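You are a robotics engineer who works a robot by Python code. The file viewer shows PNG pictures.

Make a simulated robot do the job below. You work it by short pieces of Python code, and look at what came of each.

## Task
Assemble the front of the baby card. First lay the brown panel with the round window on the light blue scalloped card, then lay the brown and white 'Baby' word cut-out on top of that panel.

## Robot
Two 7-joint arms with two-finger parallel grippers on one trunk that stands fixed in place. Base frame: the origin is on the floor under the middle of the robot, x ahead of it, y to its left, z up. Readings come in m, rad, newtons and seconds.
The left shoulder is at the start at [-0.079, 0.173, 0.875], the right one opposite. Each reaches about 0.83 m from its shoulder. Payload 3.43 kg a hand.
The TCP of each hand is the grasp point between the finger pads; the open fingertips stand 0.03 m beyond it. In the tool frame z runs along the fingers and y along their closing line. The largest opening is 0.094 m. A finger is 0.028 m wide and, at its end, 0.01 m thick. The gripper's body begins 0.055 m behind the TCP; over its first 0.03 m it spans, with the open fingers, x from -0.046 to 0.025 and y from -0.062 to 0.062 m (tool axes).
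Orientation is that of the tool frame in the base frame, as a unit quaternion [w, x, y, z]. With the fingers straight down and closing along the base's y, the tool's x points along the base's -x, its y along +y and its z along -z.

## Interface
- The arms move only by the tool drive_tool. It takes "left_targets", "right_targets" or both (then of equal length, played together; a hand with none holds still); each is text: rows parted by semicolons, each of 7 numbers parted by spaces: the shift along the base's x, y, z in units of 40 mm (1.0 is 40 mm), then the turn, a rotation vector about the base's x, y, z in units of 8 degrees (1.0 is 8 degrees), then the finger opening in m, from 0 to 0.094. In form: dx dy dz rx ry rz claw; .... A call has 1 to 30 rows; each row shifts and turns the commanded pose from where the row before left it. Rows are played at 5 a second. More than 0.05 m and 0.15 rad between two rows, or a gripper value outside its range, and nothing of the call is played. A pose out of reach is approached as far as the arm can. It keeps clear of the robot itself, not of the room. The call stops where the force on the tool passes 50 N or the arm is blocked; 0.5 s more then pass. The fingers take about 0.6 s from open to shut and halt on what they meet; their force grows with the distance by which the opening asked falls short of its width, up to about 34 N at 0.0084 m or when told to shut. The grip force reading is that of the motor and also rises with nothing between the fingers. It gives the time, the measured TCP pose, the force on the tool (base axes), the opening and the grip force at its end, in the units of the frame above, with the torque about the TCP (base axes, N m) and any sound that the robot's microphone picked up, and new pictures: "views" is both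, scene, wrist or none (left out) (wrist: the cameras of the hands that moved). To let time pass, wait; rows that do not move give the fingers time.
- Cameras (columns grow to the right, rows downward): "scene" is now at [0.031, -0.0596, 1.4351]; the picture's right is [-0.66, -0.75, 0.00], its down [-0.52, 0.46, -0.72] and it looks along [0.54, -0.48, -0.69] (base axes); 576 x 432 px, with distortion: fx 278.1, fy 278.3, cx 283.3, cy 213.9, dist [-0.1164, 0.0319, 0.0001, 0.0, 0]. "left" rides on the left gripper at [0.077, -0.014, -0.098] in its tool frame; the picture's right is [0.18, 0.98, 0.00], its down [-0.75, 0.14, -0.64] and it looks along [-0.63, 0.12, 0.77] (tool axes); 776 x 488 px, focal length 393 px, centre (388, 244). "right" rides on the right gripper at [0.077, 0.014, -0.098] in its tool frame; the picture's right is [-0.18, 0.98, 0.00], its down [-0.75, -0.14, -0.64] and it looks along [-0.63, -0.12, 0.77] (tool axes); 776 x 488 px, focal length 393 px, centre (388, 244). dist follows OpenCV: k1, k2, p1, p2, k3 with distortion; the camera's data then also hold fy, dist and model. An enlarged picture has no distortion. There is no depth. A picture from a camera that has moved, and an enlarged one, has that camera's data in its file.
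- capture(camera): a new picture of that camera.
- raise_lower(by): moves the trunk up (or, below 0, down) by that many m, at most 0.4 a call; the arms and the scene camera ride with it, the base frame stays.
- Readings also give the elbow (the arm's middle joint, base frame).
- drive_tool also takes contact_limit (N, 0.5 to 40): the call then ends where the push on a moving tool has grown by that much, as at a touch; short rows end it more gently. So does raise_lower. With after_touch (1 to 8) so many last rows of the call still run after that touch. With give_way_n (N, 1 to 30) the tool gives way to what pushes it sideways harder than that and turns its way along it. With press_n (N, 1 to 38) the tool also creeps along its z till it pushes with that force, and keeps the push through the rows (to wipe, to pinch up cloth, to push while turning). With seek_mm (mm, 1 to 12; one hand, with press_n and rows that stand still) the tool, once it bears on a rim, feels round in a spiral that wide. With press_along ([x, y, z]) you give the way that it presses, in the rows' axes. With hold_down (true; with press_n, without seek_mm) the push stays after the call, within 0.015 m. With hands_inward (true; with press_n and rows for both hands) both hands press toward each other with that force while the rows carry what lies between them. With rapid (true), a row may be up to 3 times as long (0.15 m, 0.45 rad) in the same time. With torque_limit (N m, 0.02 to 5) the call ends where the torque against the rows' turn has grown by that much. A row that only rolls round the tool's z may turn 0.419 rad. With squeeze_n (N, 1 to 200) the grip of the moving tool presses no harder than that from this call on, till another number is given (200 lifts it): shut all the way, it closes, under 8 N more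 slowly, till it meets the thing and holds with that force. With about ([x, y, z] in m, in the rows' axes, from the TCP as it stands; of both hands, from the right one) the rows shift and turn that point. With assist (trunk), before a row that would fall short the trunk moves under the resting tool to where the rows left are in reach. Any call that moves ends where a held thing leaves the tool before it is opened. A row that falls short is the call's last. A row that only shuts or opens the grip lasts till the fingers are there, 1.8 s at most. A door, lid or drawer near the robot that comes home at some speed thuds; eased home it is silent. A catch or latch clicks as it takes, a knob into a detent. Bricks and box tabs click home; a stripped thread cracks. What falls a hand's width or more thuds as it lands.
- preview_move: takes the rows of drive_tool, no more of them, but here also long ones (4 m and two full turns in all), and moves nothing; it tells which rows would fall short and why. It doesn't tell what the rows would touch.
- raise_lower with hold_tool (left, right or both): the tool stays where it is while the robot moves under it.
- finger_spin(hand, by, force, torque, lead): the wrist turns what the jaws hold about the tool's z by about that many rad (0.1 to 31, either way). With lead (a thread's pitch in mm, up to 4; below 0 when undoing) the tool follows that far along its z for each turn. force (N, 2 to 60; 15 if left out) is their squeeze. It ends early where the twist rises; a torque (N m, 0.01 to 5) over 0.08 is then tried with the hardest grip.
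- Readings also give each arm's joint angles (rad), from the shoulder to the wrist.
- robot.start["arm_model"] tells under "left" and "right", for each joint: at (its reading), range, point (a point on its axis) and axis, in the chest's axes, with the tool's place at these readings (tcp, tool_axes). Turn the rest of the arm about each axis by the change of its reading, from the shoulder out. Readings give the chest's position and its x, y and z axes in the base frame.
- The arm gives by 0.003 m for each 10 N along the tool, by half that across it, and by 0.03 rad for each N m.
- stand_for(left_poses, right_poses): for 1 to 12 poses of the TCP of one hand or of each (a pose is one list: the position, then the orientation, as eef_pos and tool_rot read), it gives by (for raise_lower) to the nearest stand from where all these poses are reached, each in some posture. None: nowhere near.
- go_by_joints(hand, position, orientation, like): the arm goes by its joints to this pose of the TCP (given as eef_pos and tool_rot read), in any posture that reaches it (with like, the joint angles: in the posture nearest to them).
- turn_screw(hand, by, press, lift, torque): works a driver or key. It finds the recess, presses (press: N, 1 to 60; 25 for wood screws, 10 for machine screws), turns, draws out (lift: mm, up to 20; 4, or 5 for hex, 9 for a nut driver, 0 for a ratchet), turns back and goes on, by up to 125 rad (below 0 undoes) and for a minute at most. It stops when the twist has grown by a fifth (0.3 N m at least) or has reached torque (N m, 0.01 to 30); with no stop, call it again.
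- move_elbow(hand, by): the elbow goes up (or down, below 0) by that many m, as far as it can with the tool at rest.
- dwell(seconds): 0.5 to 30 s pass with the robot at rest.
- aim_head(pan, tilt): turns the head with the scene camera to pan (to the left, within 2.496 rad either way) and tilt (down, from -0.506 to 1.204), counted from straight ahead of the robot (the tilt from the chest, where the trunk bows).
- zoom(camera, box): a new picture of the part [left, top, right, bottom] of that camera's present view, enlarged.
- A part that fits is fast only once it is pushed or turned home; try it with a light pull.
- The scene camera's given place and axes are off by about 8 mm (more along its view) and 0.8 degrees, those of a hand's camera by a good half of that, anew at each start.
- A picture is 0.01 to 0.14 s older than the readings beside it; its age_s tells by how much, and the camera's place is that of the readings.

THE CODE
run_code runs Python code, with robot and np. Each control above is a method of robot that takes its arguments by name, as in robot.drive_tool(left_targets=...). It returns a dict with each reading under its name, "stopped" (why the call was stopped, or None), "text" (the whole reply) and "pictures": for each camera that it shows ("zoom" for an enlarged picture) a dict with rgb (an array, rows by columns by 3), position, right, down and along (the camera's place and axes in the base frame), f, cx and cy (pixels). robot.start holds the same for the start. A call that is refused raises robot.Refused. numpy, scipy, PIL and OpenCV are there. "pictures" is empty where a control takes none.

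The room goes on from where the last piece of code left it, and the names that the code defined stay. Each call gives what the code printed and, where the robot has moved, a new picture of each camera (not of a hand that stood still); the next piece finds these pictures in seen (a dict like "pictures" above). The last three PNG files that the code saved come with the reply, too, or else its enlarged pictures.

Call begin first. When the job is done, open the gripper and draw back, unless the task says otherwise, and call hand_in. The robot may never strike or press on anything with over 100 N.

Request:
begin()

```text
The code runs in /workdir/runs/start0.
time_s: 0.0
left_eef_pos: [0.3581, -0.0591, 0.9698]
left_tool_rot: [0.0, 0.001, 1.0, 0.001]
left_contact_force: [-0.1, 0.4, 0.9]
left_torque: [0.05, -0.01, -0.03]
left_gripper_width: 0.0943
left_grasp_force: 0.0
left_joint angles: [-0.775, 0.597, -0.031, 0.99, -0.375, 1.639, 0.703]
left_elbow: [0.1231, 0.1191, 1.12]
right_eef_pos: [0.2976, -0.3543, 0.9424]
right_tool_rot: [0.0, 0.0, 1.0, 0.0]
right_contact_force: [0.1, 0.4, -0.8]
right_torque: [-0.04, 0.0, -0.02]
right_gripper_width: 0.0941
right_grasp_force: 0.1
right_joint angles: [0.199, -0.031, 0.03, 1.517, -0.305, 1.396, -0.19]
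right_elbow: [0.0056, -0.29, 1.1667]
trunk travel left (down, up): [-0.15, 0.185]
chest position: [-0.1096, 0.0002, 0.8801]
chest axes: [[0.98, 0.0002, -0.1992], [-0.0002, 1.0, 0.0], [0.1992, 0.0, 0.98]]
head pan, tilt: [-0.726, 0.764]
at 0 s; pictures: scene, right, left
```

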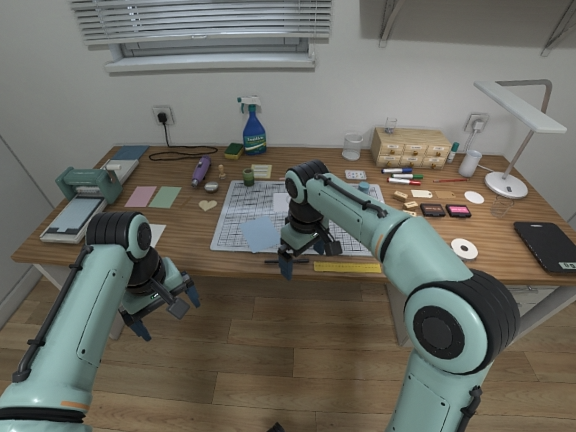

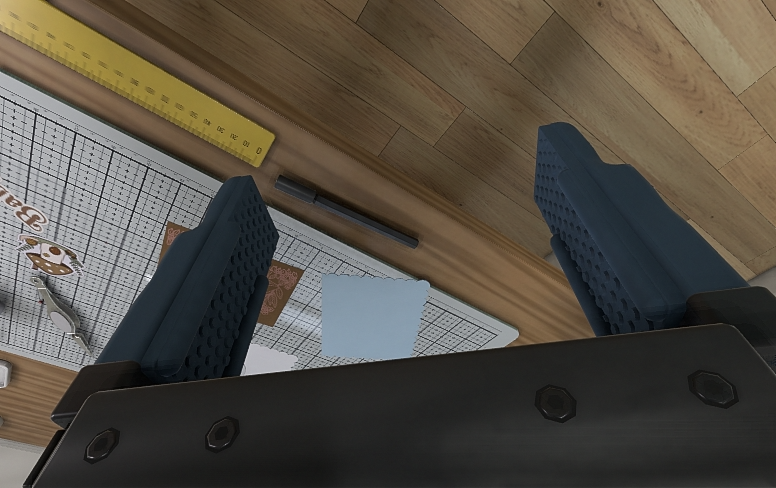

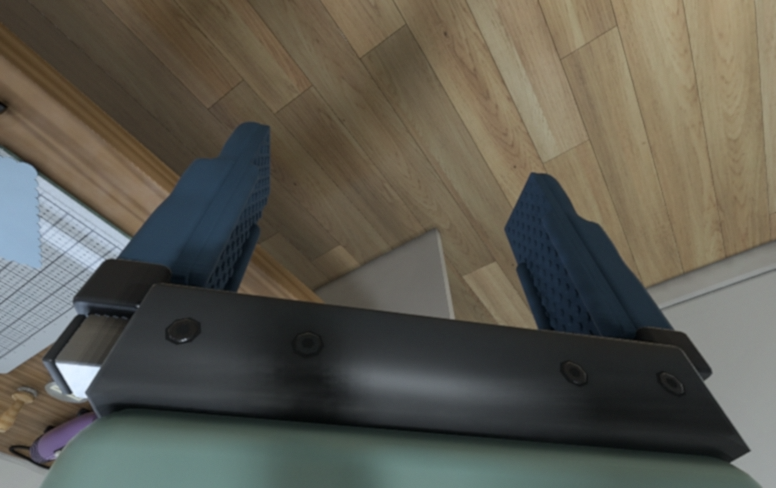

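```python
print(robot.start.keys())
for k,v in robot.start['pictures'].items():
    print(k, {a:b for a,b in v.items() if a!='rgb'})
print(robot.start['arm_model'])
r=robot.zoom(camera='scene',box=[190,150,400,300])
r=robot.zoom(camera='right',box=[0,150,300,380])
r=robot.zoom(camera='right',box=[230,220,460,400])
```

```text
dict_keys(['stopped', 'text', 'time_s', 'left_eef_pos', 'left_tool_rot', 'left_contact_force', 'left_torque', 'left_gripper_width', 'left_grasp_force', 'left_joint angles', 'left_elbow', 'right_eef_pos', 'right_tool_rot', 'right_contact_force', 'right_torque', 'right_gripper_width', 'right_grasp_force', 'right_joint angles', 'right_elbow', 'trunk travel left (down, up)', 'chest position', 'chest axes', 'head pan, tilt', 'pictures', 'arm_model'])
scene {'position': array([ 0.031 , -0.0596,  1.4351]), 'right': array([-0.6638, -0.7479,  0.    ]), 'down': array([-0.5173,  0.4591, -0.7223]), 'along': array([ 0.5402, -0.4794, -0.6916]), 'f': 278.1, 'cx': 283.3, 'cy': 213.9, 'fy': 278.3, 'dist': array([-1.164e-01,  3.190e-02,  1.000e-04,  0.000e+00,  0.000e+00]), 'model': 'radial', 'age_s': 0.115}
right {'position': array([ 0.2192, -0.342 ,  1.0418]), 'right': array([1.836e-01, 9.830e-01, 4.000e-04]), 'down': array([ 0.7535, -0.141 ,  0.6423]), 'along': array([ 0.6314, -0.1177, -0.7665]), 'f': 392.7, 'cx': 388.0, 'cy': 244.0, 'age_s': 0.082}
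left {'position': array([ 0.2811, -0.0752,  1.0656]), 'right': array([-1.830e-01,  9.831e-01,  4.000e-04]), 'down': array([0.7541, 0.1401, 0.6418]), 'along': array([ 0.6308,  0.1178, -0.767 ]), 'f': 392.7, 'cx': 388.0, 'cy': 244.0, 'age_s': 0.105}
{'left': {'at': [-0.7758, 0.59725, -0.03072, 0.98925, -0.37542, 1.63974, 0.70407], 'range': [[-2.25147, 2.25147], [-1.46608, 2.05949], [-2.56563, 2.56563], [0.03491, 2.56563], [-2.86234, 2.86234], [-2.00713, 2.00713], [-3.00197, 3.00197]], 'point': [[0.03, 0.1192, -0.1485], [0.03, 0.1734, 0.0], [0.0688, 0.1651, 0.0882], [0.1811, 0.1202, 0.282], [0.2508, 0.0701, 0.3365], [0.3988, -0.0605, 0.3808], [0.4128, -0.0605, 0.3123]], 'axis': [[0.0, 0.3429, 0.9394], [0.7003, 0.6706, -0.2448], [-0.4015, 0.0863, -0.9118], [0.6817, 0.693, -0.2345], [-0.7316, 0.6455, -0.2192], [0.6341, 0.7624, 0.129], [-0.1994, 0.0001, 0.9799]], 'slides': [False, False, False, False, False, False, False], 'tcp': [0.4397, -0.0605, 0.18], 'tool_axes': [[-0.9799, -0.0003, -0.1994], [-0.0003, 1.0, -0.0001], [0.1994, -0.0001, -0.9799]]}, 'right': {'at': [0.19932, -0.03089, 0.03019, 1.51669, -0.30613, 1.39609, -0.19076], 'range': [[-2.25147, 2.25147], [-1.46608, 2.05949], [-2.56563, 2.56563], [0.03491, 2.56563], [-2.86234, 2.86234], [-2.00713, 2.00713], [-3.00197, 3.00197]], 'point': [[0.03, -0.1192, -0.1485], [0.03, -0.1734, 0.0], [0.0271, -0.206, 0.091], [0.0552, -0.2881, 0.3024], [0.1458, -0.3175, 0.3379], [0.3445, -0.3552, 0.3424], [0.3585, -0.3552, 0.2738]], 'axis': [[0.0, 0.3429, -0.9394], [0.1979, 0.9208, 0.3361], [-0.0303, -0.337, 0.941], [0.1683, 0.9263, 0.3371], [0.9822, -0.1866, 0.0223], [0.1857, 0.9819, 0.0378], [0.1992, 0.0001, -0.98]], 'slides': [False, False, False, False, False, False, False], 'tcp': [0.3854, -0.3552, 0.1415], 'tool_axes': [[-0.98,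 -0.0002, -0.1992], [-0.0002, 1.0, 0.0], [0.1992, 0.0001, -0.98]]}}
at 0 s; pictures: 002_zoom.png, 003_zoom.png, 004_zoom.png
```

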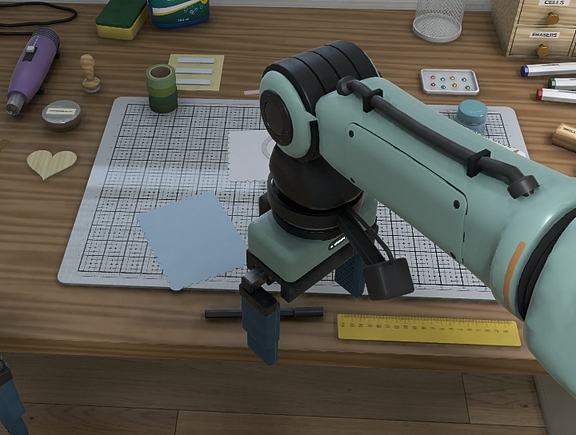

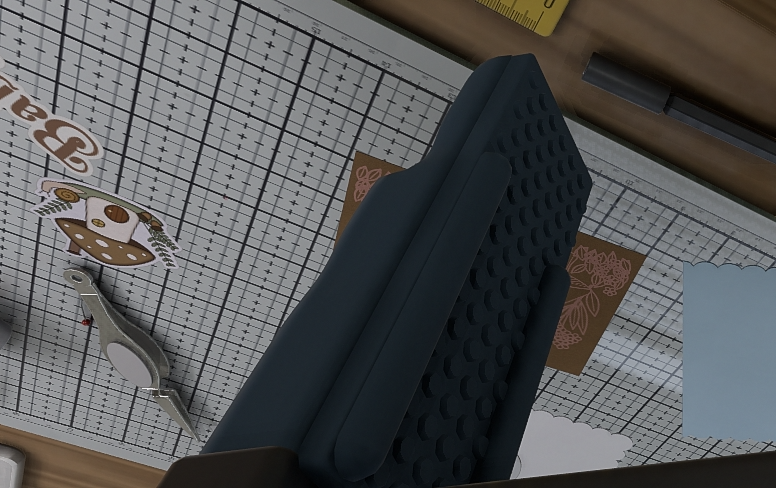

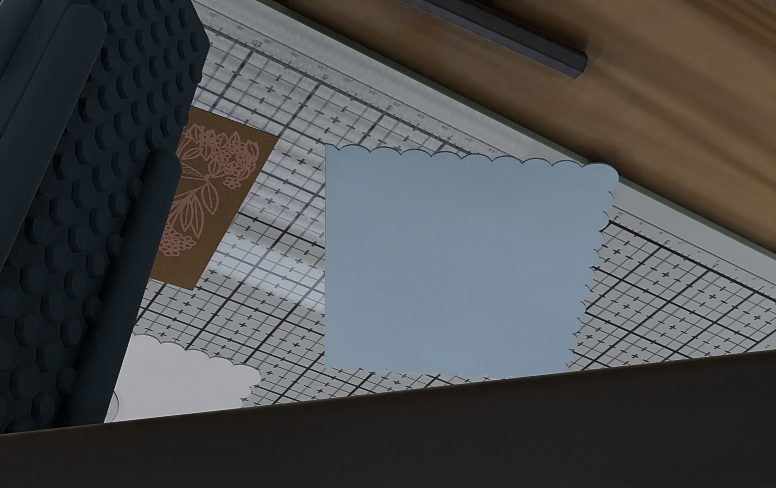

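```python
import cv2
from scipy.spatial.transform import Rotation as Ro
from PIL import Image
def ray(p,u,v):
    if 'dist' in p and p.get('dist') is not None and np.any(np.array(p['dist'])!=0):
        K=np.array([[p['f'],0,p['cx']],[0,p.get('fy',p['f']),p['cy']],[0,0,1]])
        x,y=cv2.undistortPoints(np.array([[[u,v]]],float),K,np.array(p['dist'],float)).ravel()
    else:
        x=(u-p['cx'])/p['f']; y=(v-p['cy'])/p.get('fy',p['f'])
    d=np.array(p['along'])+x*np.array(p['right'])+y*np.array(p['down'])
    return np.array(p['position']),d/np.linalg.norm(d)
def onz(p,u,v,z):
    o,d=ray(p,u,v); return o+d*(z-o[2])/d[2]
def tri(*obs):
    A=np.zeros((3,3));b=np.zeros(3);R=[]
    for p,u,v in obs:
        o,d=ray(p,u,v); M=np.eye(3)-np.outer(d,d); A+=M;b+=M@o;R.append((o,M))
    x=np.linalg.solve(A,b)
    return x,[np.linalg.norm(M@(x-o)) for o,M in R]
def proj(p,X):
    d=np.array(X)-p['position']; z=d@p['along']; x=d@p['right']/z;y=d@p['down']/z
    if 'dist' in p and p.get('dist') is not None:
        k=p['dist']; r2=x*x+y*y; s=1+k[0]*r2+k[1]*r2*r2; x*=s;y*=s
    return np.array([p['cx']+p['f']*x,p['cy']+p.get('fy',p['f'])*y])
P=robot.start['pictures']
print(tri((P['scene'],314,270.5),(P['right'],273,135)))
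print(tri((P['scene'],314,263),(P['right'],258,168)))
print(tri((P['scene'],254.5,250.5),(P['right'],429,283)))
print(tri((P['scene'],264,261),(P['right'],417,243)))
print(tri((P['scene'],211,249),(P['right'],519,335)))
```

```text
(array([ 0.36170872, -0.48618833,  0.67059215]), [np.float64(0.002158183837987112), np.float64(0.0021581838379871256)])
(array([ 0.39362232, -0.51786788,  0.65933351]), [np.float64(0.007248125222677933), np.float64(0.007248125222677959)])
(array([ 0.49126763, -0.35055995,  0.7725698 ]), [np.float64(0.004767345825312201), np.float64(0.004767345825312293)])
(array([ 0.45506786, -0.35634613,  0.75210149]), [np.float64(0.005616890137091624), np.float64(0.005616890137091617)])
(array([ 0.59620109, -0.25867457,  0.76406674]), [np.float64(0.00916870799265321), np.float64(0.009168707992653076)])
at 0 s; pictures: none, as the robot has not moved
```

```python
def rows(L): return '; '.join(' '.join('%.5f'%x for x in r) for r in L)
def qR(q): return Ro.from_quat([q[1],q[2],q[3],q[0]])
def Rq(R):
    q=R.as_quat(); return [float(q[3]),float(q[0]),float(q[1]),float(q[2])]
S={}
def upd(r):
    for k,v in r.items():
        if k not in('pictures','text'): S[k]=v
    return r
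upd(robot.start)
def show(r,h='right'):
    print('stopped',r.get('stopped'),'t',r.get('time_s'),'pos',r.get(h+'_eef_pos'),'rot',r.get(h+'_tool_rot'),'F',r.get(h+'_contact_force'),'T',r.get(h+'_torque'),'w',r.get(h+'_gripper_width'),'g',r.get(h+'_grasp_force'))
def mk(h,pos=None,R=None,w=None,step=0.03,rstep=0.12,nmin=1):
    p0=np.array(S[h+'_eef_pos']);R0=qR(S[h+'_tool_rot'])
    d=np.zeros(3) if pos is None else np.array(pos)-p0
    rv=np.zeros(3) if R is None else (R*R0.inv()).as_rotvec()
    n=max(nmin,int(np.ceil(np.linalg.norm(d)/step)),int(np.ceil(np.linalg.norm(rv)/rstep)))
    return [list(d/n/0.04)+list(np.degrees(rv)/n/8)+[w] for i in range(n)]
W={'left':0.094,'right':0.094}
def goto(h,pos=None,R=None,w=None,step=0.03,rstep=0.12,nmin=1,views='none',**kw):
    if w is None: w=W[h]
    W[h]=w
    L=mk(h,pos,R,w,step,rstep,nmin)
    assert len(L)<=30,len(L)
    r=robot.drive_tool(**{h+'_targets':rows(L)},views=views,**kw); upd(r); show(r,h); return r
print(robot.preview_move(right_targets=rows(mk('right',[0.08,-0.42,0.96],None,0.094)))['text'])
r=goto('right',[0.08,-0.42,0.96]); print(r['text'])
z1=robot.zoom(camera='scene',box=[200,150,400,300])
```

```text
every row is in reach
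stopped None t 2.2 pos [0.0784, -0.4216, 0.9619] rot [0.001, -0.001, 1.0, 0.0] F [-0.4, 0.4, 0.8] T [0.03, -0.02, 0.0] w 0.0941 g 0.1
time_s: 2.2
left_eef_pos: [0.3583, -0.0591, 0.9697]
left_tool_rot: [0.0, 0.001, 1.0, 0.001]
left_contact_force: [0.2, -0.4, -0.2]
left_torque: [0.0, 0.01, -0.01]
left_gripper_width: 0.0943
left_grasp_force: 0.0
left_joint angles: [-0.775, 0.597, -0.031, 0.99, -0.375, 1.639, 0.703]
left_elbow: [0.1231, 0.1191, 1.12]
right_eef_pos: [0.0784, -0.4216, 0.9619]
right_tool_rot: [0.001, -0.001, 1.0, 0.0]
right_contact_force: [-0.4, 0.4, 0.8]
right_torque: [0.03, -0.02, 0.0]
right_gripper_width: 0.0941
right_grasp_force: 0.1
right_joint angles: [0.298, -0.567, -0.279, 1.92, -0.33, 1.408, -0.607]
right_elbow: [-0.1614, -0.2399, 1.1825]
right joints allow a turn about the tool's z of: [4.712, -3.142]
trunk travel left (down, up): [-0.15, 0.185]
chest position: [-0.1094, 0.0002, 0.8801]
chest axes: [[0.9799, 0.0, -0.1993], [0.0, 1.0, 0.0], [0.1993, 0.0, 0.9799]]
head pan, tilt: [-0.726, 0.764]
at 2 s; pictures: scene, right, 007_zoom.png
```

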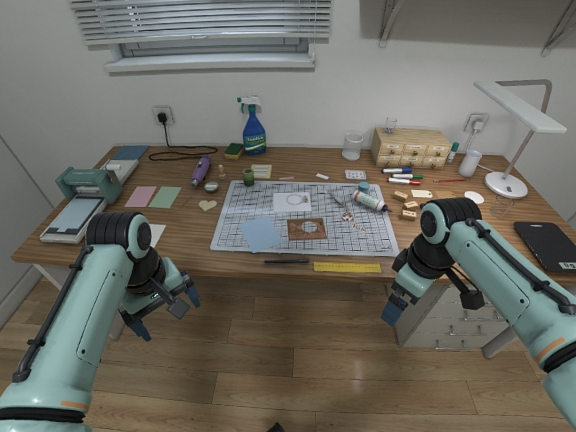

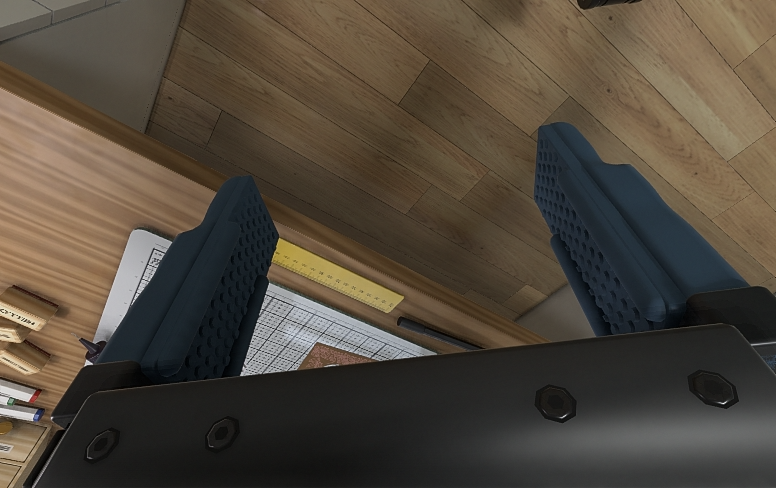

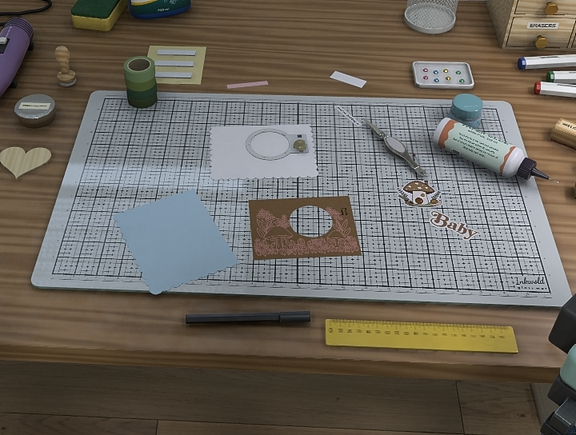

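```python
zA=robot.zoom(camera='scene',box=[230,185,334,263])['pictures']['zoom']
zB=robot.zoom(camera='scene',box=[310,175,400,243])['pictures']['zoom']
zC=robot.zoom(camera='scene',box=[240,225,390,285])['pictures']['zoom']
print({a:b for a,b in zA.items() if a!='rgb'})
```

```text
{'position': array([ 0.0312, -0.0596,  1.4351]), 'right': array([-6.639e-01, -7.478e-01,  1.000e-04]), 'down': array([-0.5173,  0.4592, -0.7222]), 'along': array([ 0.54  , -0.4795, -0.6917]), 'f': 1528.8, 'cx': 295.2, 'cy': 161.6, 'age_s': 0.099}
at 2 s; pictures: 009_zoom.png, 010_zoom.png, 011_zoom.png
```

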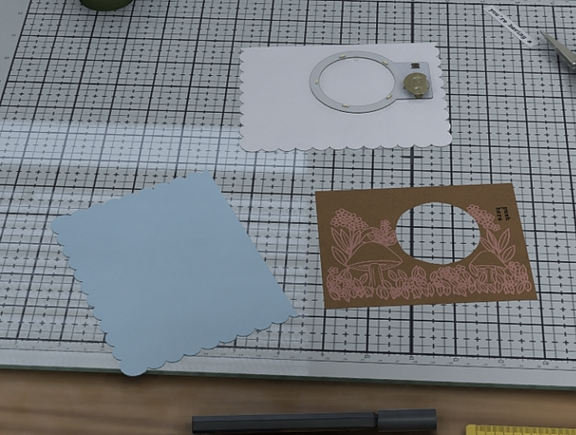

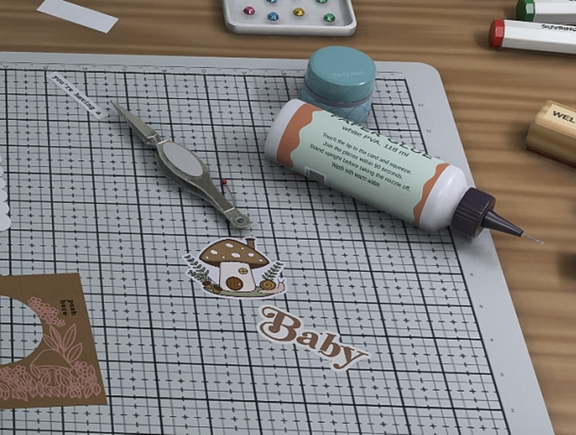

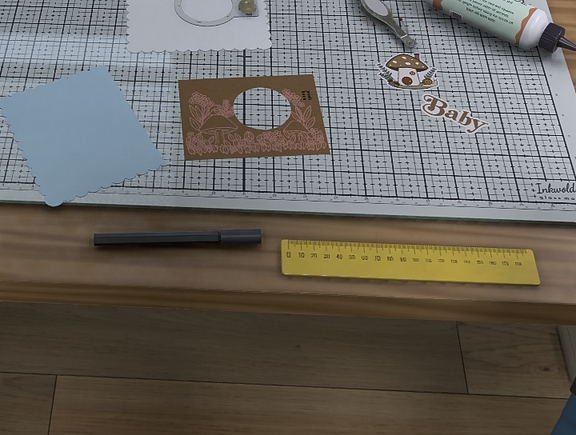

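```python
r=robot.start['pictures']['right']
def zp(u,v,box,W_=776):
    s=W_/(box[2]-box[0]); 
    return u,v
sc=z1['pictures']['zoom']
# right start picture: coordinates from the zooms
def fromzoom(u,v,cx,cy,s): return cx+(u-388)/s, cy+(v-244)/s
from PIL import Image
import glob
print(glob.glob('*'))
im=Image.fromarray(r['rgb']).crop((140,140,560,380)).resize((1260,720),Image.LANCZOS); im.save('a.png')
for z in (0.74,0.75,0.76):
    print(z,np.linalg.norm(onz(zC,289,241,z)-onz(zC,517,253,z)))
```

```text
['now.json', 'printed.txt', 'pics']
0.74 0.18292866835441687
0.75 0.18029697984406706
0.76 0.17766529133371714
at 2 s; pictures: a.png
```

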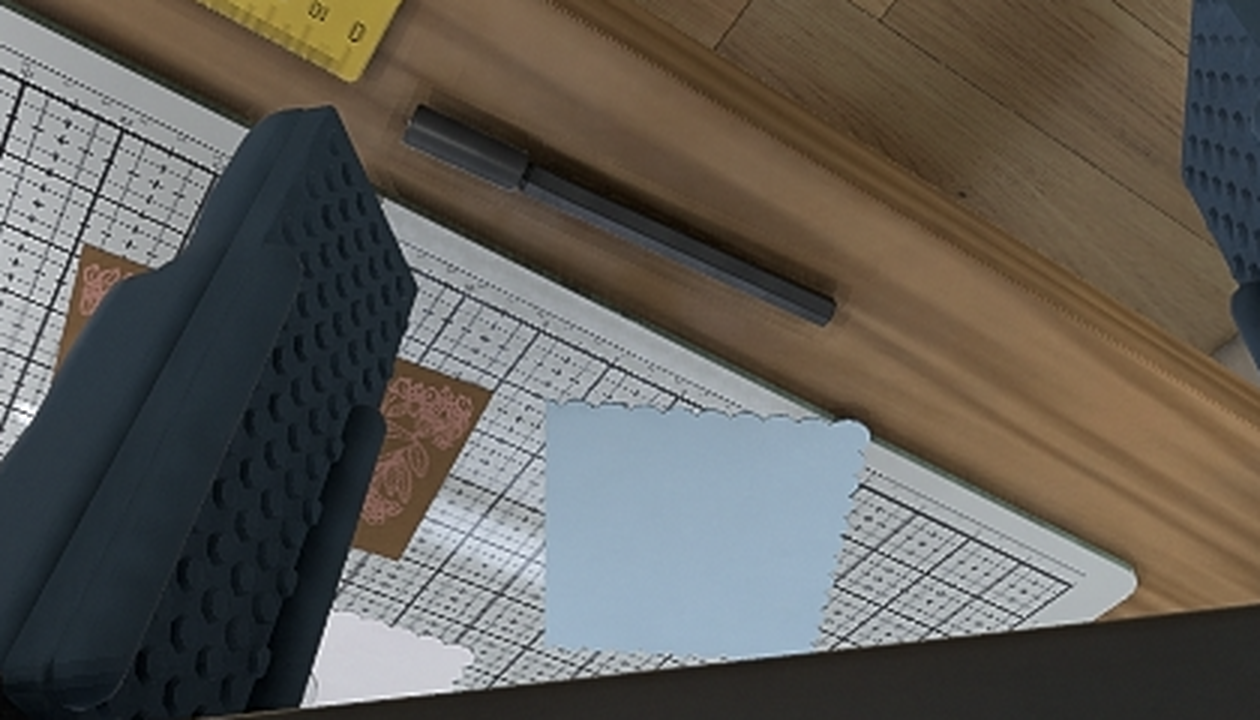

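```python
def c(u,v): return (r,140+u/3,140+v/3)
print(tri((zA,324,309),c(489,391)))
print(tri((zA,315,191),c(401,559)))
print(tri((zA,537,299),c(85,244)))
print(tri((zA,299,316),c(546,402)))
print(tri((zA,212,170),c(546,646)))
z=0.756
np.set_printoptions(precision=4,suppress=True)
pan=np.array([onz(zA,*p,z) for p in [(315,191),(513,183),(537,299),(324,309)]]);print(pan,[np.linalg.norm(pan[i]-pan[i-1]) for i in range(4)])
blu=np.array([onz(zA,*p,z) for p in [(47,221),(212,170),(299,316),(128,379)]]);print(blu,[np.linalg.norm(blu[i]-blu[i-1]) for i in range(4)])
bab=np.array([onz(zB,*p,z) for p in [(265,305),(370,350),(345,371),(258,333)]]);print(bab,[np.linalg.norm(bab[i]-bab[i-1]) for i in range(4)])
print('hole',[onz(zA,*p,z) for p in [(396,233),(480,233),(436,202),(441,265)]])
print('mat edge',onz(zC,100,202,z),onz(zC,500,215,z))
print('desk edge',onz(zC,100,287,.75),onz(zC,500,302,.75))
```

```text
(array([ 0.45707527, -0.46352224,  0.7656523 ]), [np.float64(0.00819927211688932), np.float64(0.008199272116889091)])
(array([ 0.51475158, -0.51057068,  0.78438511]), [np.float64(0.00659091275650824), np.float64(0.006590912756508135)])
(array([ 0.29674173, -0.4437325 ,  0.91543775]), [np.float64(0.002237114972455889), np.float64(0.002237114972455813)])
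(array([ 0.45885605, -0.44492981,  0.77219461]), [np.float64(0.007948851321326948), np.float64(0.007948851321326897)])
(array([ 0.57242468, -0.476644  ,  0.78346829]), [np.float64(0.00716181323491372), np.float64(0.007161813234913521)])
[[ 0.5331 -0.5219  0.756 ]
 [ 0.4552 -0.6205  0.756 ]
 [ 0.3799 -0.5591  0.756 ]
 [ 0.4572 -0.4604  0.756 ]] [np.float64(0.09767173679596078), np.float64(0.12559644634701592), np.float64(0.09712881371243227), np.float64(0.12539640266925756)]
[[ 0.6234 -0.3806  0.756 ]
 [ 0.5908 -0.4855  0.756 ]
 [ 0.4629 -0.4459  0.756 ]
 [ 0.492  -0.3438  0.756 ]] [np.float64(0.13648062491218146), np.float64(0.1098071428051327), np.float64(0.1338835838471932), np.float64(0.10621443345814859)]
[[ 0.3707 -0.6778  0.756 ]
 [ 0.3123 -0.6929  0.756 ]
 [ 0.312  -0.6705  0.756 ]
 [ 0.3599 -0.6581  0.756 ]] [np.float64(0.022477434347448318), np.float64(0.06038264251812951), np.float64(0.02246899478887579), np.float64(0.04953852405395566)]
hole [array([ 0.4731, -0.5346,  0.756 ]), array([ 0.439, -0.573,  0.756]), array([ 0.4757, -0.5719,  0.756 ]), array([ 0.4363, -0.5362,  0.756 ])]
mat edge [ 0.47   -0.3784  0.756 ] [ 0.2439 -0.6129  0.756 ]
desk edge [ 0.4093 -0.3288  0.75  ] [ 0.1964 -0.5484  0.75  ]
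at 2 s; pictures: none, as the robot has not moved
```

```python
R0=qR([0,0,1,0])
def yawR(deg): return Ro.from_euler('z',deg,degrees=True)*R0
print(robot.preview_move(right_targets=rows(mk('right',[0.44,-0.53,0.88],yawR(-44),0.094)))['text'])
r=goto('right',[0.38,-0.48,0.95],yawR(-44))
r=goto('right',[0.44,-0.53,0.87],yawR(-44))
print(r['text'])
```

```text
right hand would fall short: row 12, 13 (row 12: the arm is stretched; short by 0.019 m and 0.035 rad; the last pose is in reach with the trunk moved by 0.15 m; with assist the robot looks for a place from which the rows are in reach)
stopped None t 5.1 pos [0.3799, -0.4768, 0.946] rot [-0.001, 0.376, 0.927, -0.003] F [1.1, -0.3, 0.1] T [0.01, -0.01, -0.03] w 0.0941 g 0.0
stopped None t 6.0 pos [0.3908, -0.4891, 0.9314] rot [0.0, 0.376, 0.927, -0.001] F [-0.1, -0.5, 0.2] T [-0.04, -0.01, 0.01] w 0.0941 g 0.1
time_s: 6.0
left_eef_pos: [0.3583, -0.059, 0.9696]
left_tool_rot: [0.0, 0.0, 1.0, 0.001]
left_contact_force: [0.4, 0.0, 0.3]
left_torque: [-0.02, 0.01, 0.0]
left_gripper_width: 0.0943
left_grasp_force: 0.1
left_joint angles: [-0.777, 0.599, -0.031, 0.983, -0.375, 1.646, 0.703]
left_elbow: [0.1251, 0.1178, 1.1183]
right_eef_pos: [0.3908, -0.4891, 0.9314]
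right_tool_rot: [0.0, 0.376, 0.927, -0.001]
right_contact_force: [-0.1, -0.5, 0.2]
right_torque: [-0.04, -0.01, 0.01]
right_gripper_width: 0.0941
right_grasp_force: 0.1
right_joint angles: [0.386, 0.681, -0.115, 0.236, -0.152, 1.885, 0.201]
right_elbow: [0.1663, -0.3376, 1.0098]
right hand out of reach, approached as far as the arm can: row 1 (row 1: the arm is stretched; short by 0.005 m and 0.0 rad)
right joints allow a turn about the tool's z of: [2.793, -3.142]
trunk travel left (down, up): [-0.15, 0.185]
chest position: [-0.1091, -0.0008, 0.879]
chest axes: [[0.9798, 0.0, -0.1999], [0.0, 1.0, 0.0001], [0.1999, -0.0001, 0.9798]]
head pan, tilt: [-0.726, 0.764]
at 6 s; pictures: scene, right
```

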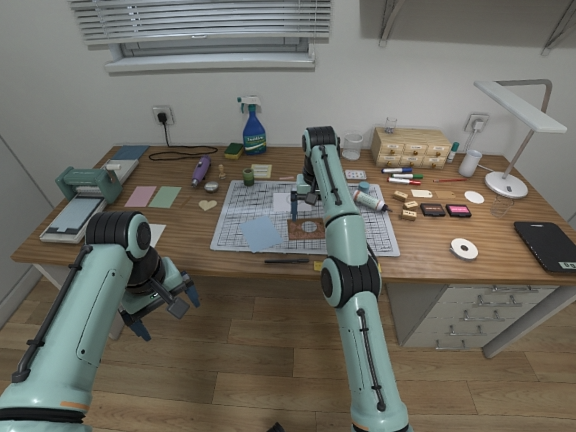

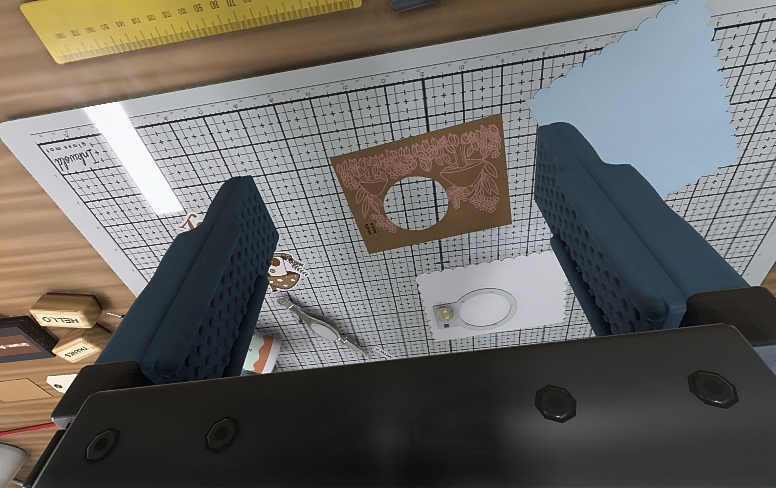

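```python
pr1=seen['right']
for name,p in [('panel',[0.456,-0.554,0.786]),('panelhigh',[0.456,-0.554,0.85]),('blue',[0.542,-0.414,0.786]),('bluehigh',[0.542,-0.414,0.84]),('baby',[0.34,-0.675,0.786]),('babyhigh',[0.34,-0.675,0.85])]:
    for h in('right','left'):
        try:
            o=robot.stand_for(**{h+'_poses':[p+Rq(yawR(-44))]}); print(name,h,o['text'])
        except Exception as e: print(name,h,e)
zz=robot.zoom(camera='right',box=[310,100,530,270])
zz2=robot.zoom(camera='right',box=[500,0,776,220])
```

```text
panel right by: None
panel left by: None
panelhigh right by: None
panelhigh left by: None
blue right by: None
blue left by: None
bluehigh right by: None
bluehigh left by: None
baby right by: None
baby left by: None
babyhigh right by: None
babyhigh left by: None
at 6 s; pictures: scene, 028_zoom.png, 029_zoom.png
```

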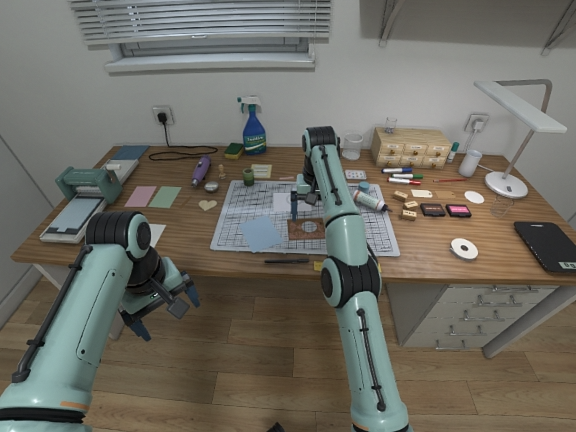

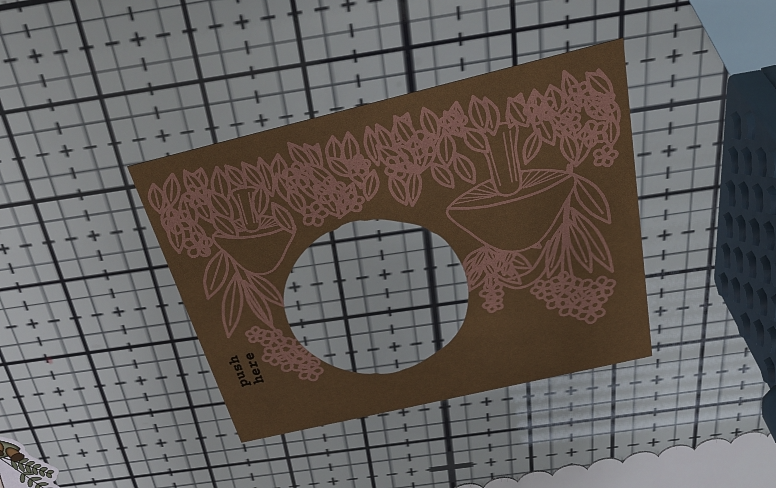

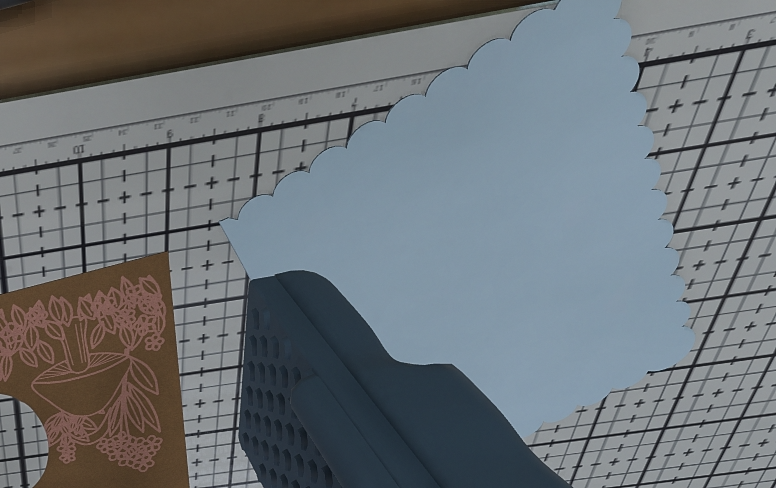

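```python
sh=np.array([-0.079,-0.173,0.875])
def leanR(p,yaw,tilt,az=None):
    # lean fingers outward (along az) by tilt deg
    if az is None: az=np.degrees(np.arctan2(p[1]-sh[1],p[0]-sh[0]))
    ax=np.array([np.sin(np.radians(az)),-np.cos(np.radians(az)),0])
    return Ro.from_rotvec(ax*np.radians(tilt))*yawR(yaw)
print(leanR([0.456,-0.554,0.786],-44,20).apply([0,0,1]))
for name,p in [('panel',[0.456,-0.554,0.786]),('blue',[0.542,-0.414,0.786]),('baby',[0.34,-0.675,0.786])]:
    for t in (5,10,15,20,30):
        o=robot.stand_for(right_poses=[p+Rq(leanR(p,-44,t))]); print(name,t,o['text'])
for d in (0.55,0.58,0.6,0.62,0.64):
    p=list(sh+d*np.array([0.815,-0.58,0])); p[2]=0.786
    o=robot.stand_for(right_poses=[[float(x) for x in p]+Rq(yawR(-44))]); print(d,o['text'])
```

```text
[ 0.2786 -0.1984 -0.9397]
panel 5 by: None
panel 10 by: None
panel 15 by: None
panel 20 by: 0.1
panel 30 by: 0.1
blue 5 by: None
blue 10 by: None
blue 15 by: None
blue 20 by: 0.1
blue 30 by: 0.1
baby 5 by: None
baby 10 by: None
baby 15 by: None
baby 20 by: 0.1
baby 30 by: 0.1
0.55 by: 0.1
0.58 by: 0.1
0.6 by: 0.1
0.62 by: None
0.64 by: None
at 6 s; pictures: scene
```

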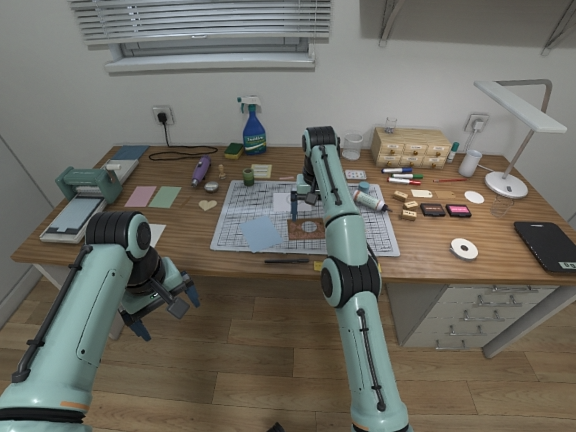

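```python
r=goto('right',[0.35,-0.45,0.93],yawR(-44))
r=upd(robot.raise_lower(by=0.1)); print(r['text'])
```

```text
stopped None t 7.4 pos [0.3516, -0.4506, 0.9296] rot [0.001, 0.376, 0.927, 0.001] F [-0.5, -0.7, 1.1] T [-0.01, -0.01, 0.0] w 0.0941 g 0.0
time_s: 9.3
left_eef_pos: [0.3584, -0.0602, 1.069]
left_tool_rot: [0.0, 0.0, 1.0, 0.001]
left_contact_force: [-0.2, -0.5, 0.2]
left_torque: [0.01, -0.01, -0.02]
left_gripper_width: 0.0943
left_grasp_force: 0.1
left_joint angles: [-0.778, 0.588, -0.051, 1.044, -0.34, 1.62, 0.709]
left_elbow: [0.1272, 0.1224, 1.2267]
right_eef_pos: [0.3505, -0.4506, 1.0299]
right_tool_rot: [0.0, 0.376, 0.927, 0.001]
right_contact_force: [-0.7, -0.3, 0.4]
right_torque: [0.04, -0.02, 0.02]
right_gripper_width: 0.0941
right_grasp_force: 0.0
right_joint angles: [0.204, 0.264, -0.25, 1.091, -0.173, 1.496, 0.291]
right_elbow: [0.0887, -0.3079, 1.222]
trunk travel left (down, up): [-0.25, 0.085]
chest position: [-0.0977, -0.0, 0.9738]
chest axes: [[0.9866, 0.0, -0.1629], [0.0, 1.0, 0.0], [0.1629, 0.0, 0.9866]]
head pan, tilt: [-0.726, 0.764]
at 9 s; pictures: scene, right, left
```

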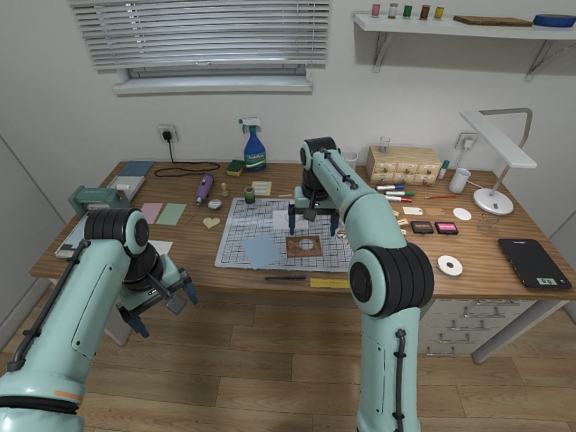

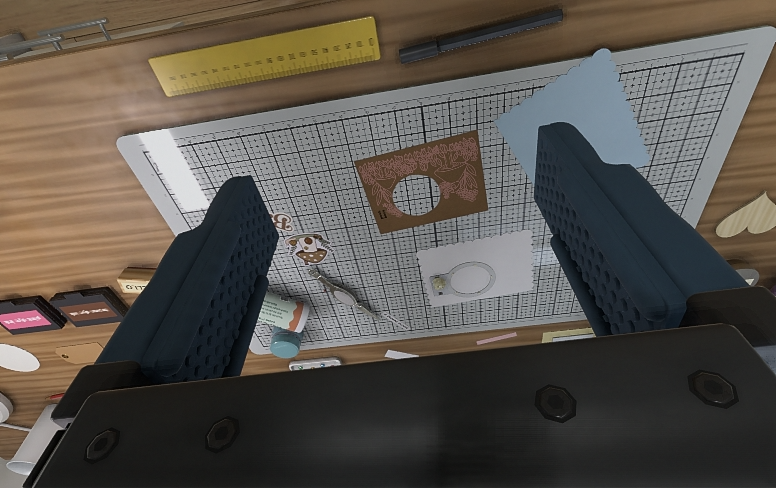

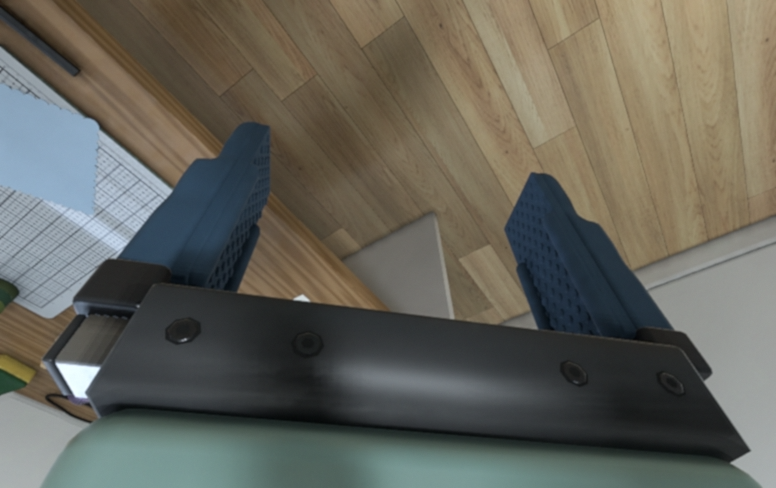

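```python
pr2=seen['right']
z3=robot.zoom(camera='right',box=[330,110,510,250])['pictures']['zoom']
z2=zz['pictures']['zoom']
am=robot.start['arm_model']
def fk(h,q):
    m=am[h]; R=Ro.identity(); t=np.zeros(3); pts=[]
    for i in range(7):
        a=np.array(m['axis'][i]);p=np.array(m['point'][i])
        pts.append(R.apply(p)+t)
        Ri=Ro.from_rotvec(a/np.linalg.norm(a)*(q[i]-m['at'][i]))
        t=R.apply(p-Ri.apply(p))+t; R=R*Ri
    T=Ro.from_matrix(np.array(m['tool_axes']).T)
    C=Ro.from_matrix(np.array(S['chest axes']).T); c=np.array(S['chest position'])
    return C.apply(R.apply(m['tcp'])+t)+c, C*R*T, [C.apply(x)+c for x in pts]
p,R,pts=fk('right',S['right_joint angles']); print(p,Rq(R),S['right_eef_pos']); print(np.array(pts))
for name,p in [('panel',[0.456,-0.554,0.786]),('blue',[0.542,-0.414,0.786]),('baby',[0.34,-0.675,0.786])]:
    for t in (0,5,10,15,20):
        print(name,t,robot.preview_move(right_targets=rows(mk('right',p,leanR(p,-44,t),0.094)))['text'])
```

```text
[ 0.3509 -0.4499  1.0266] [-0.001012200397230509, 0.37514339007608716, 0.9269647264436864, 0.0016757869071719613] [0.3505, -0.4506, 1.0299]
[[-0.0923 -0.1192  0.8224]
 [-0.0681 -0.1734  0.9689]
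 [-0.0297 -0.2102  1.0497]
 [ 0.088  -0.3075  1.2197]
 [ 0.1718 -0.358   1.2472]
 [ 0.3509 -0.4507  1.2316]
 [ 0.3509 -0.4504  1.1616]]
panel 0 right hand would fall short: row 9, 10 (row 9: the arm is stretched; short by 0.022 m and 0.0 rad; no clear posture reaches the last pose from here; it does with the tool turned by [0.017, -0.524, 0.0] rad about the base axes; with assist the robot looks for a place from which the rows are in reach)
panel 5 right hand would fall short: row 10 (row 10: the arm is stretched; short by 0.012 m and 0.0 rad; the last pose is in reach with the trunk moved by 0.05 m; with assist the robot looks for a place from which the rows are in reach)
panel 10 every row is in reach
panel 15 every row is in reach
panel 20 every row is in reach
blue 0 right hand would fall short: row 9, 10, 11 (row 9: the arm is stretched; short by 0.01 m and 0.0 rad; no clear posture reaches the last pose from here; it does with the tool turned by [0.017, -0.524, 0.0] rad about the base axes; with assist the robot looks for a place from which the rows are in reach)
blue 5 right hand would fall short: row 10, 11 (row 10: the arm is stretched; short by 0.005 m and 0.0 rad; the last pose is in reach with the trunk moved by 0.05 m; with assist the robot looks for a place from which the rows are in reach)
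blue 10 every row is in reach
blue 15 every row is in reach
blue 20 every row is in reach
baby 0 right hand would fall short: row 11, 12 (row 11: the arm is stretched; short by 0.019 m and 0.0 rad; no clear posture reaches the last pose from here; it does with the tool turned by [-0.367, -0.384, 0.0] rad about the base axes; with assist the robot looks for a place from which the rows are in reach)
baby 5 right hand would fall short: row 12 (row 12: the arm is stretched; short by 0.01 m and 0.0 rad; the last pose is in reach with the trunk moved by 0.05 m; with assist the robot looks for a place from which the rows are in reach)
baby 10 every row is in reach
baby 15 every row is in reach
baby 20 every row is in reach
at 9 s; pictures: scene, 055_zoom.png
```

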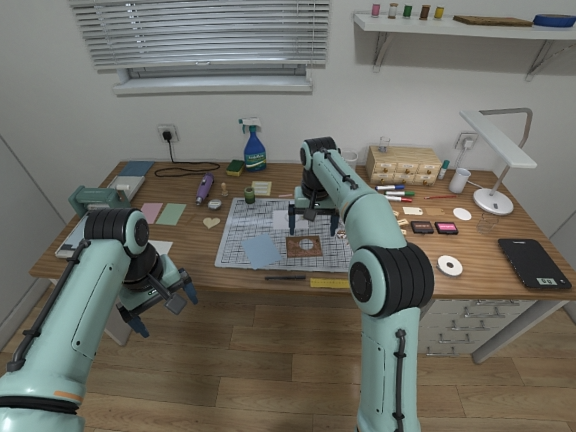

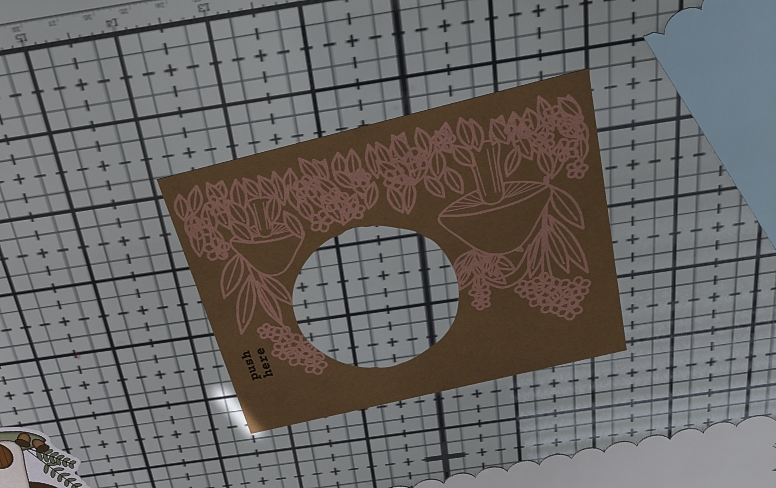

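```python
A=[(127,166),(623,38),(652,355),(241,442)]
B=[(157,179),(588,68),(626,349),(251,433)]
C=[(537,299),(324,309),(315,191),(513,183)]
X=[]
for a,b,c_ in zip(A,B,C):
    x,e=tri((z2,*a),(z3,*b)); X.append(x); print(x,e)
X=np.array(X);print([np.linalg.norm(X[i]-X[i-1]) for i in range(4)])
for z in (0.75,0.76,0.77):
  for pp,L in((z2,A),(z3,B)):
    Y=np.array([onz(pp,*a,z) for a in L]); print(z,Y.mean(0),np.array([np.linalg.norm(Y[i]-Y[i-1]) for i in range(4)]))
```

```text
[ 0.3875 -0.5623  0.7682] [np.float64(8.843747480706295e-05), np.float64(8.843747480704883e-05)]
[ 0.4687 -0.4657  0.7641] [np.float64(0.00020090270880484924), np.float64(0.0002009027088049313)]
[ 0.5437 -0.5276  0.7665] [np.float64(0.00011967427600049831), np.float64(0.0001196742760002721)]
[ 0.4628 -0.6229  0.7702] [np.float64(0.00011454271294315525), np.float64(0.00011454271294313701)]
[np.float64(0.09663250782838118), np.float64(0.12622933391781205), np.float64(0.0972060872446966), np.float64(0.12512490466398798)]
0.75 [ 0.4735 -0.5531  0.75  ] [0.1048 0.1343 0.1043 0.134 ]
0.75 [ 0.4733 -0.5525  0.75  ] [0.1032 0.1319 0.1029 0.1316]
0.76 [ 0.4689 -0.5485  0.76  ] [0.1011 0.1295 0.1006 0.1292]
0.76 [ 0.4688 -0.5481  0.76  ] [0.1005 0.1284 0.1002 0.1282]
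0.77 [ 0.4643 -0.5439  0.77  ] [0.0974 0.1247 0.0969 0.1245]
0.77 [ 0.4643 -0.5437  0.77  ] [0.0978 0.1249 0.0975 0.1247]
at 9 s; pictures: none, as the robot has not moved
```

```python
r=upd(robot.raise_lower(by=0.04)); print(r['chest position'],r['chest axes'],r['trunk travel left (down, up)'])
p=[0.42,-0.55,0.84]
print(robot.preview_move(right_targets=rows(mk('right',p,leanR(p,-39,10,-39),0.094)))['text'])
r=goto('right',[0.38,-0.50,0.93],leanR(p,-39,10,-39))
r=goto('right',p,leanR(p,-39,10,-39),w=0.04); print(r['text'])
```

```text
[-0.0822, -0.0002, 1.0151] [[0.9906, 0.0, -0.1366], [0.0, 1.0, 0.0], [0.1366, 0.0, 0.9906]] [-0.29, 0.045]
every row is in reach
stopped None t 12.5 pos [0.3786, -0.4999, 0.9298] rot [0.082, 0.329, 0.94, -0.028] F [-1.4, 0.3, -0.3] T [-0.04, 0.03, 0.01] w 0.0941 g 0.1
stopped None t 13.8 pos [0.4209, -0.5479, 0.8389] rot [0.082, 0.334, 0.939, -0.028] F [-0.9, -0.2, -0.3] T [-0.01, -0.01, 0.0] w 0.04 g 0.0
time_s: 13.8
left_eef_pos: [0.3585, -0.0603, 1.11]
left_tool_rot: [0.0, 0.001, 1.0, 0.001]
left_contact_force: [0.1, -0.1, 0.1]
left_torque: [-0.02, 0.0, -0.01]
left_gripper_width: 0.0943
left_grasp_force: 0.1
left_joint angles: [-0.784, 0.564, -0.061, 1.122, -0.319, 1.588, 0.723]
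left_elbow: [0.1279, 0.1292, 1.278]
right_eef_pos: [0.4209, -0.5479, 0.8389]
right_tool_rot: [0.082, 0.334, 0.939, -0.028]
right_contact_force: [-0.9, -0.2, -0.3]
right_torque: [-0.01, -0.01, 0.0]
right_gripper_width: 0.04
right_grasp_force: 0.0
right_joint angles: [0.473, 0.696, -0.243, 1.072, -0.051, 0.895, 0.042]
right_elbow: [0.1727, -0.3592, 1.1547]
right joints allow a turn about the tool's z of: [3.316, -3.316]
trunk travel left (down, up): [-0.29, 0.045]
chest position: [-0.0826, -0.0, 1.0152]
chest axes: [[0.9907, 0.0, -0.1362], [0.0, 1.0, -0.0002], [0.1362, 0.0002, 0.9907]]
head pan, tilt: [-0.726, 0.764]
at 14 s; pictures: scene, right, left
```

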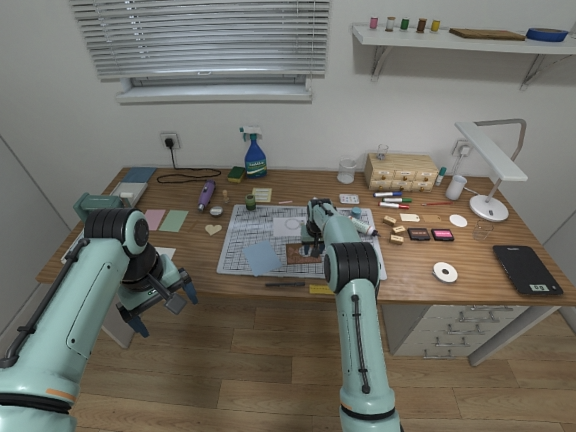

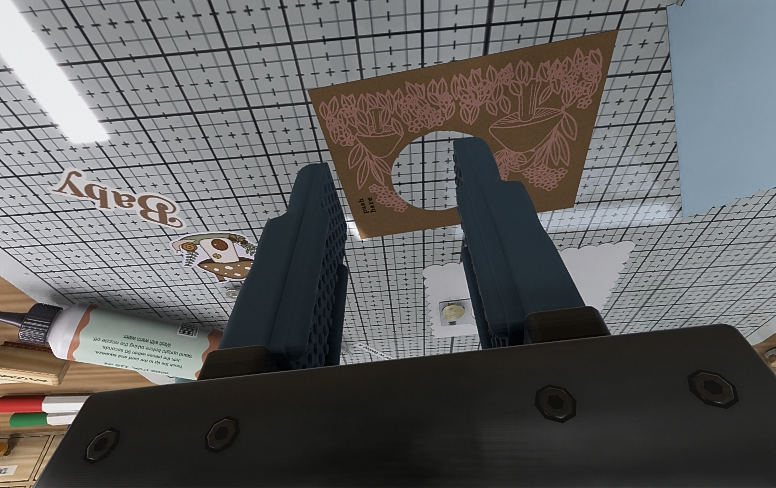

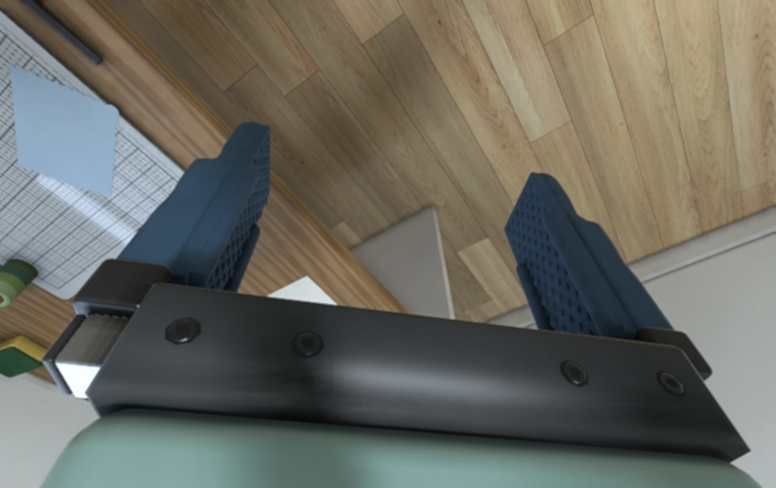

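```python
pr3=seen['right']
a=robot.zoom(camera='right',box=[285,70,415,152])['pictures']['zoom']
b=robot.zoom(camera='right',box=[45,150,195,245])['pictures']['zoom']
c_=robot.zoom(camera='right',box=[580,0,710,82])['pictures']['zoom']
zb1=b
```

```text
at 14 s; pictures: 077_zoom.png, 078_zoom.png, 079_zoom.png
```

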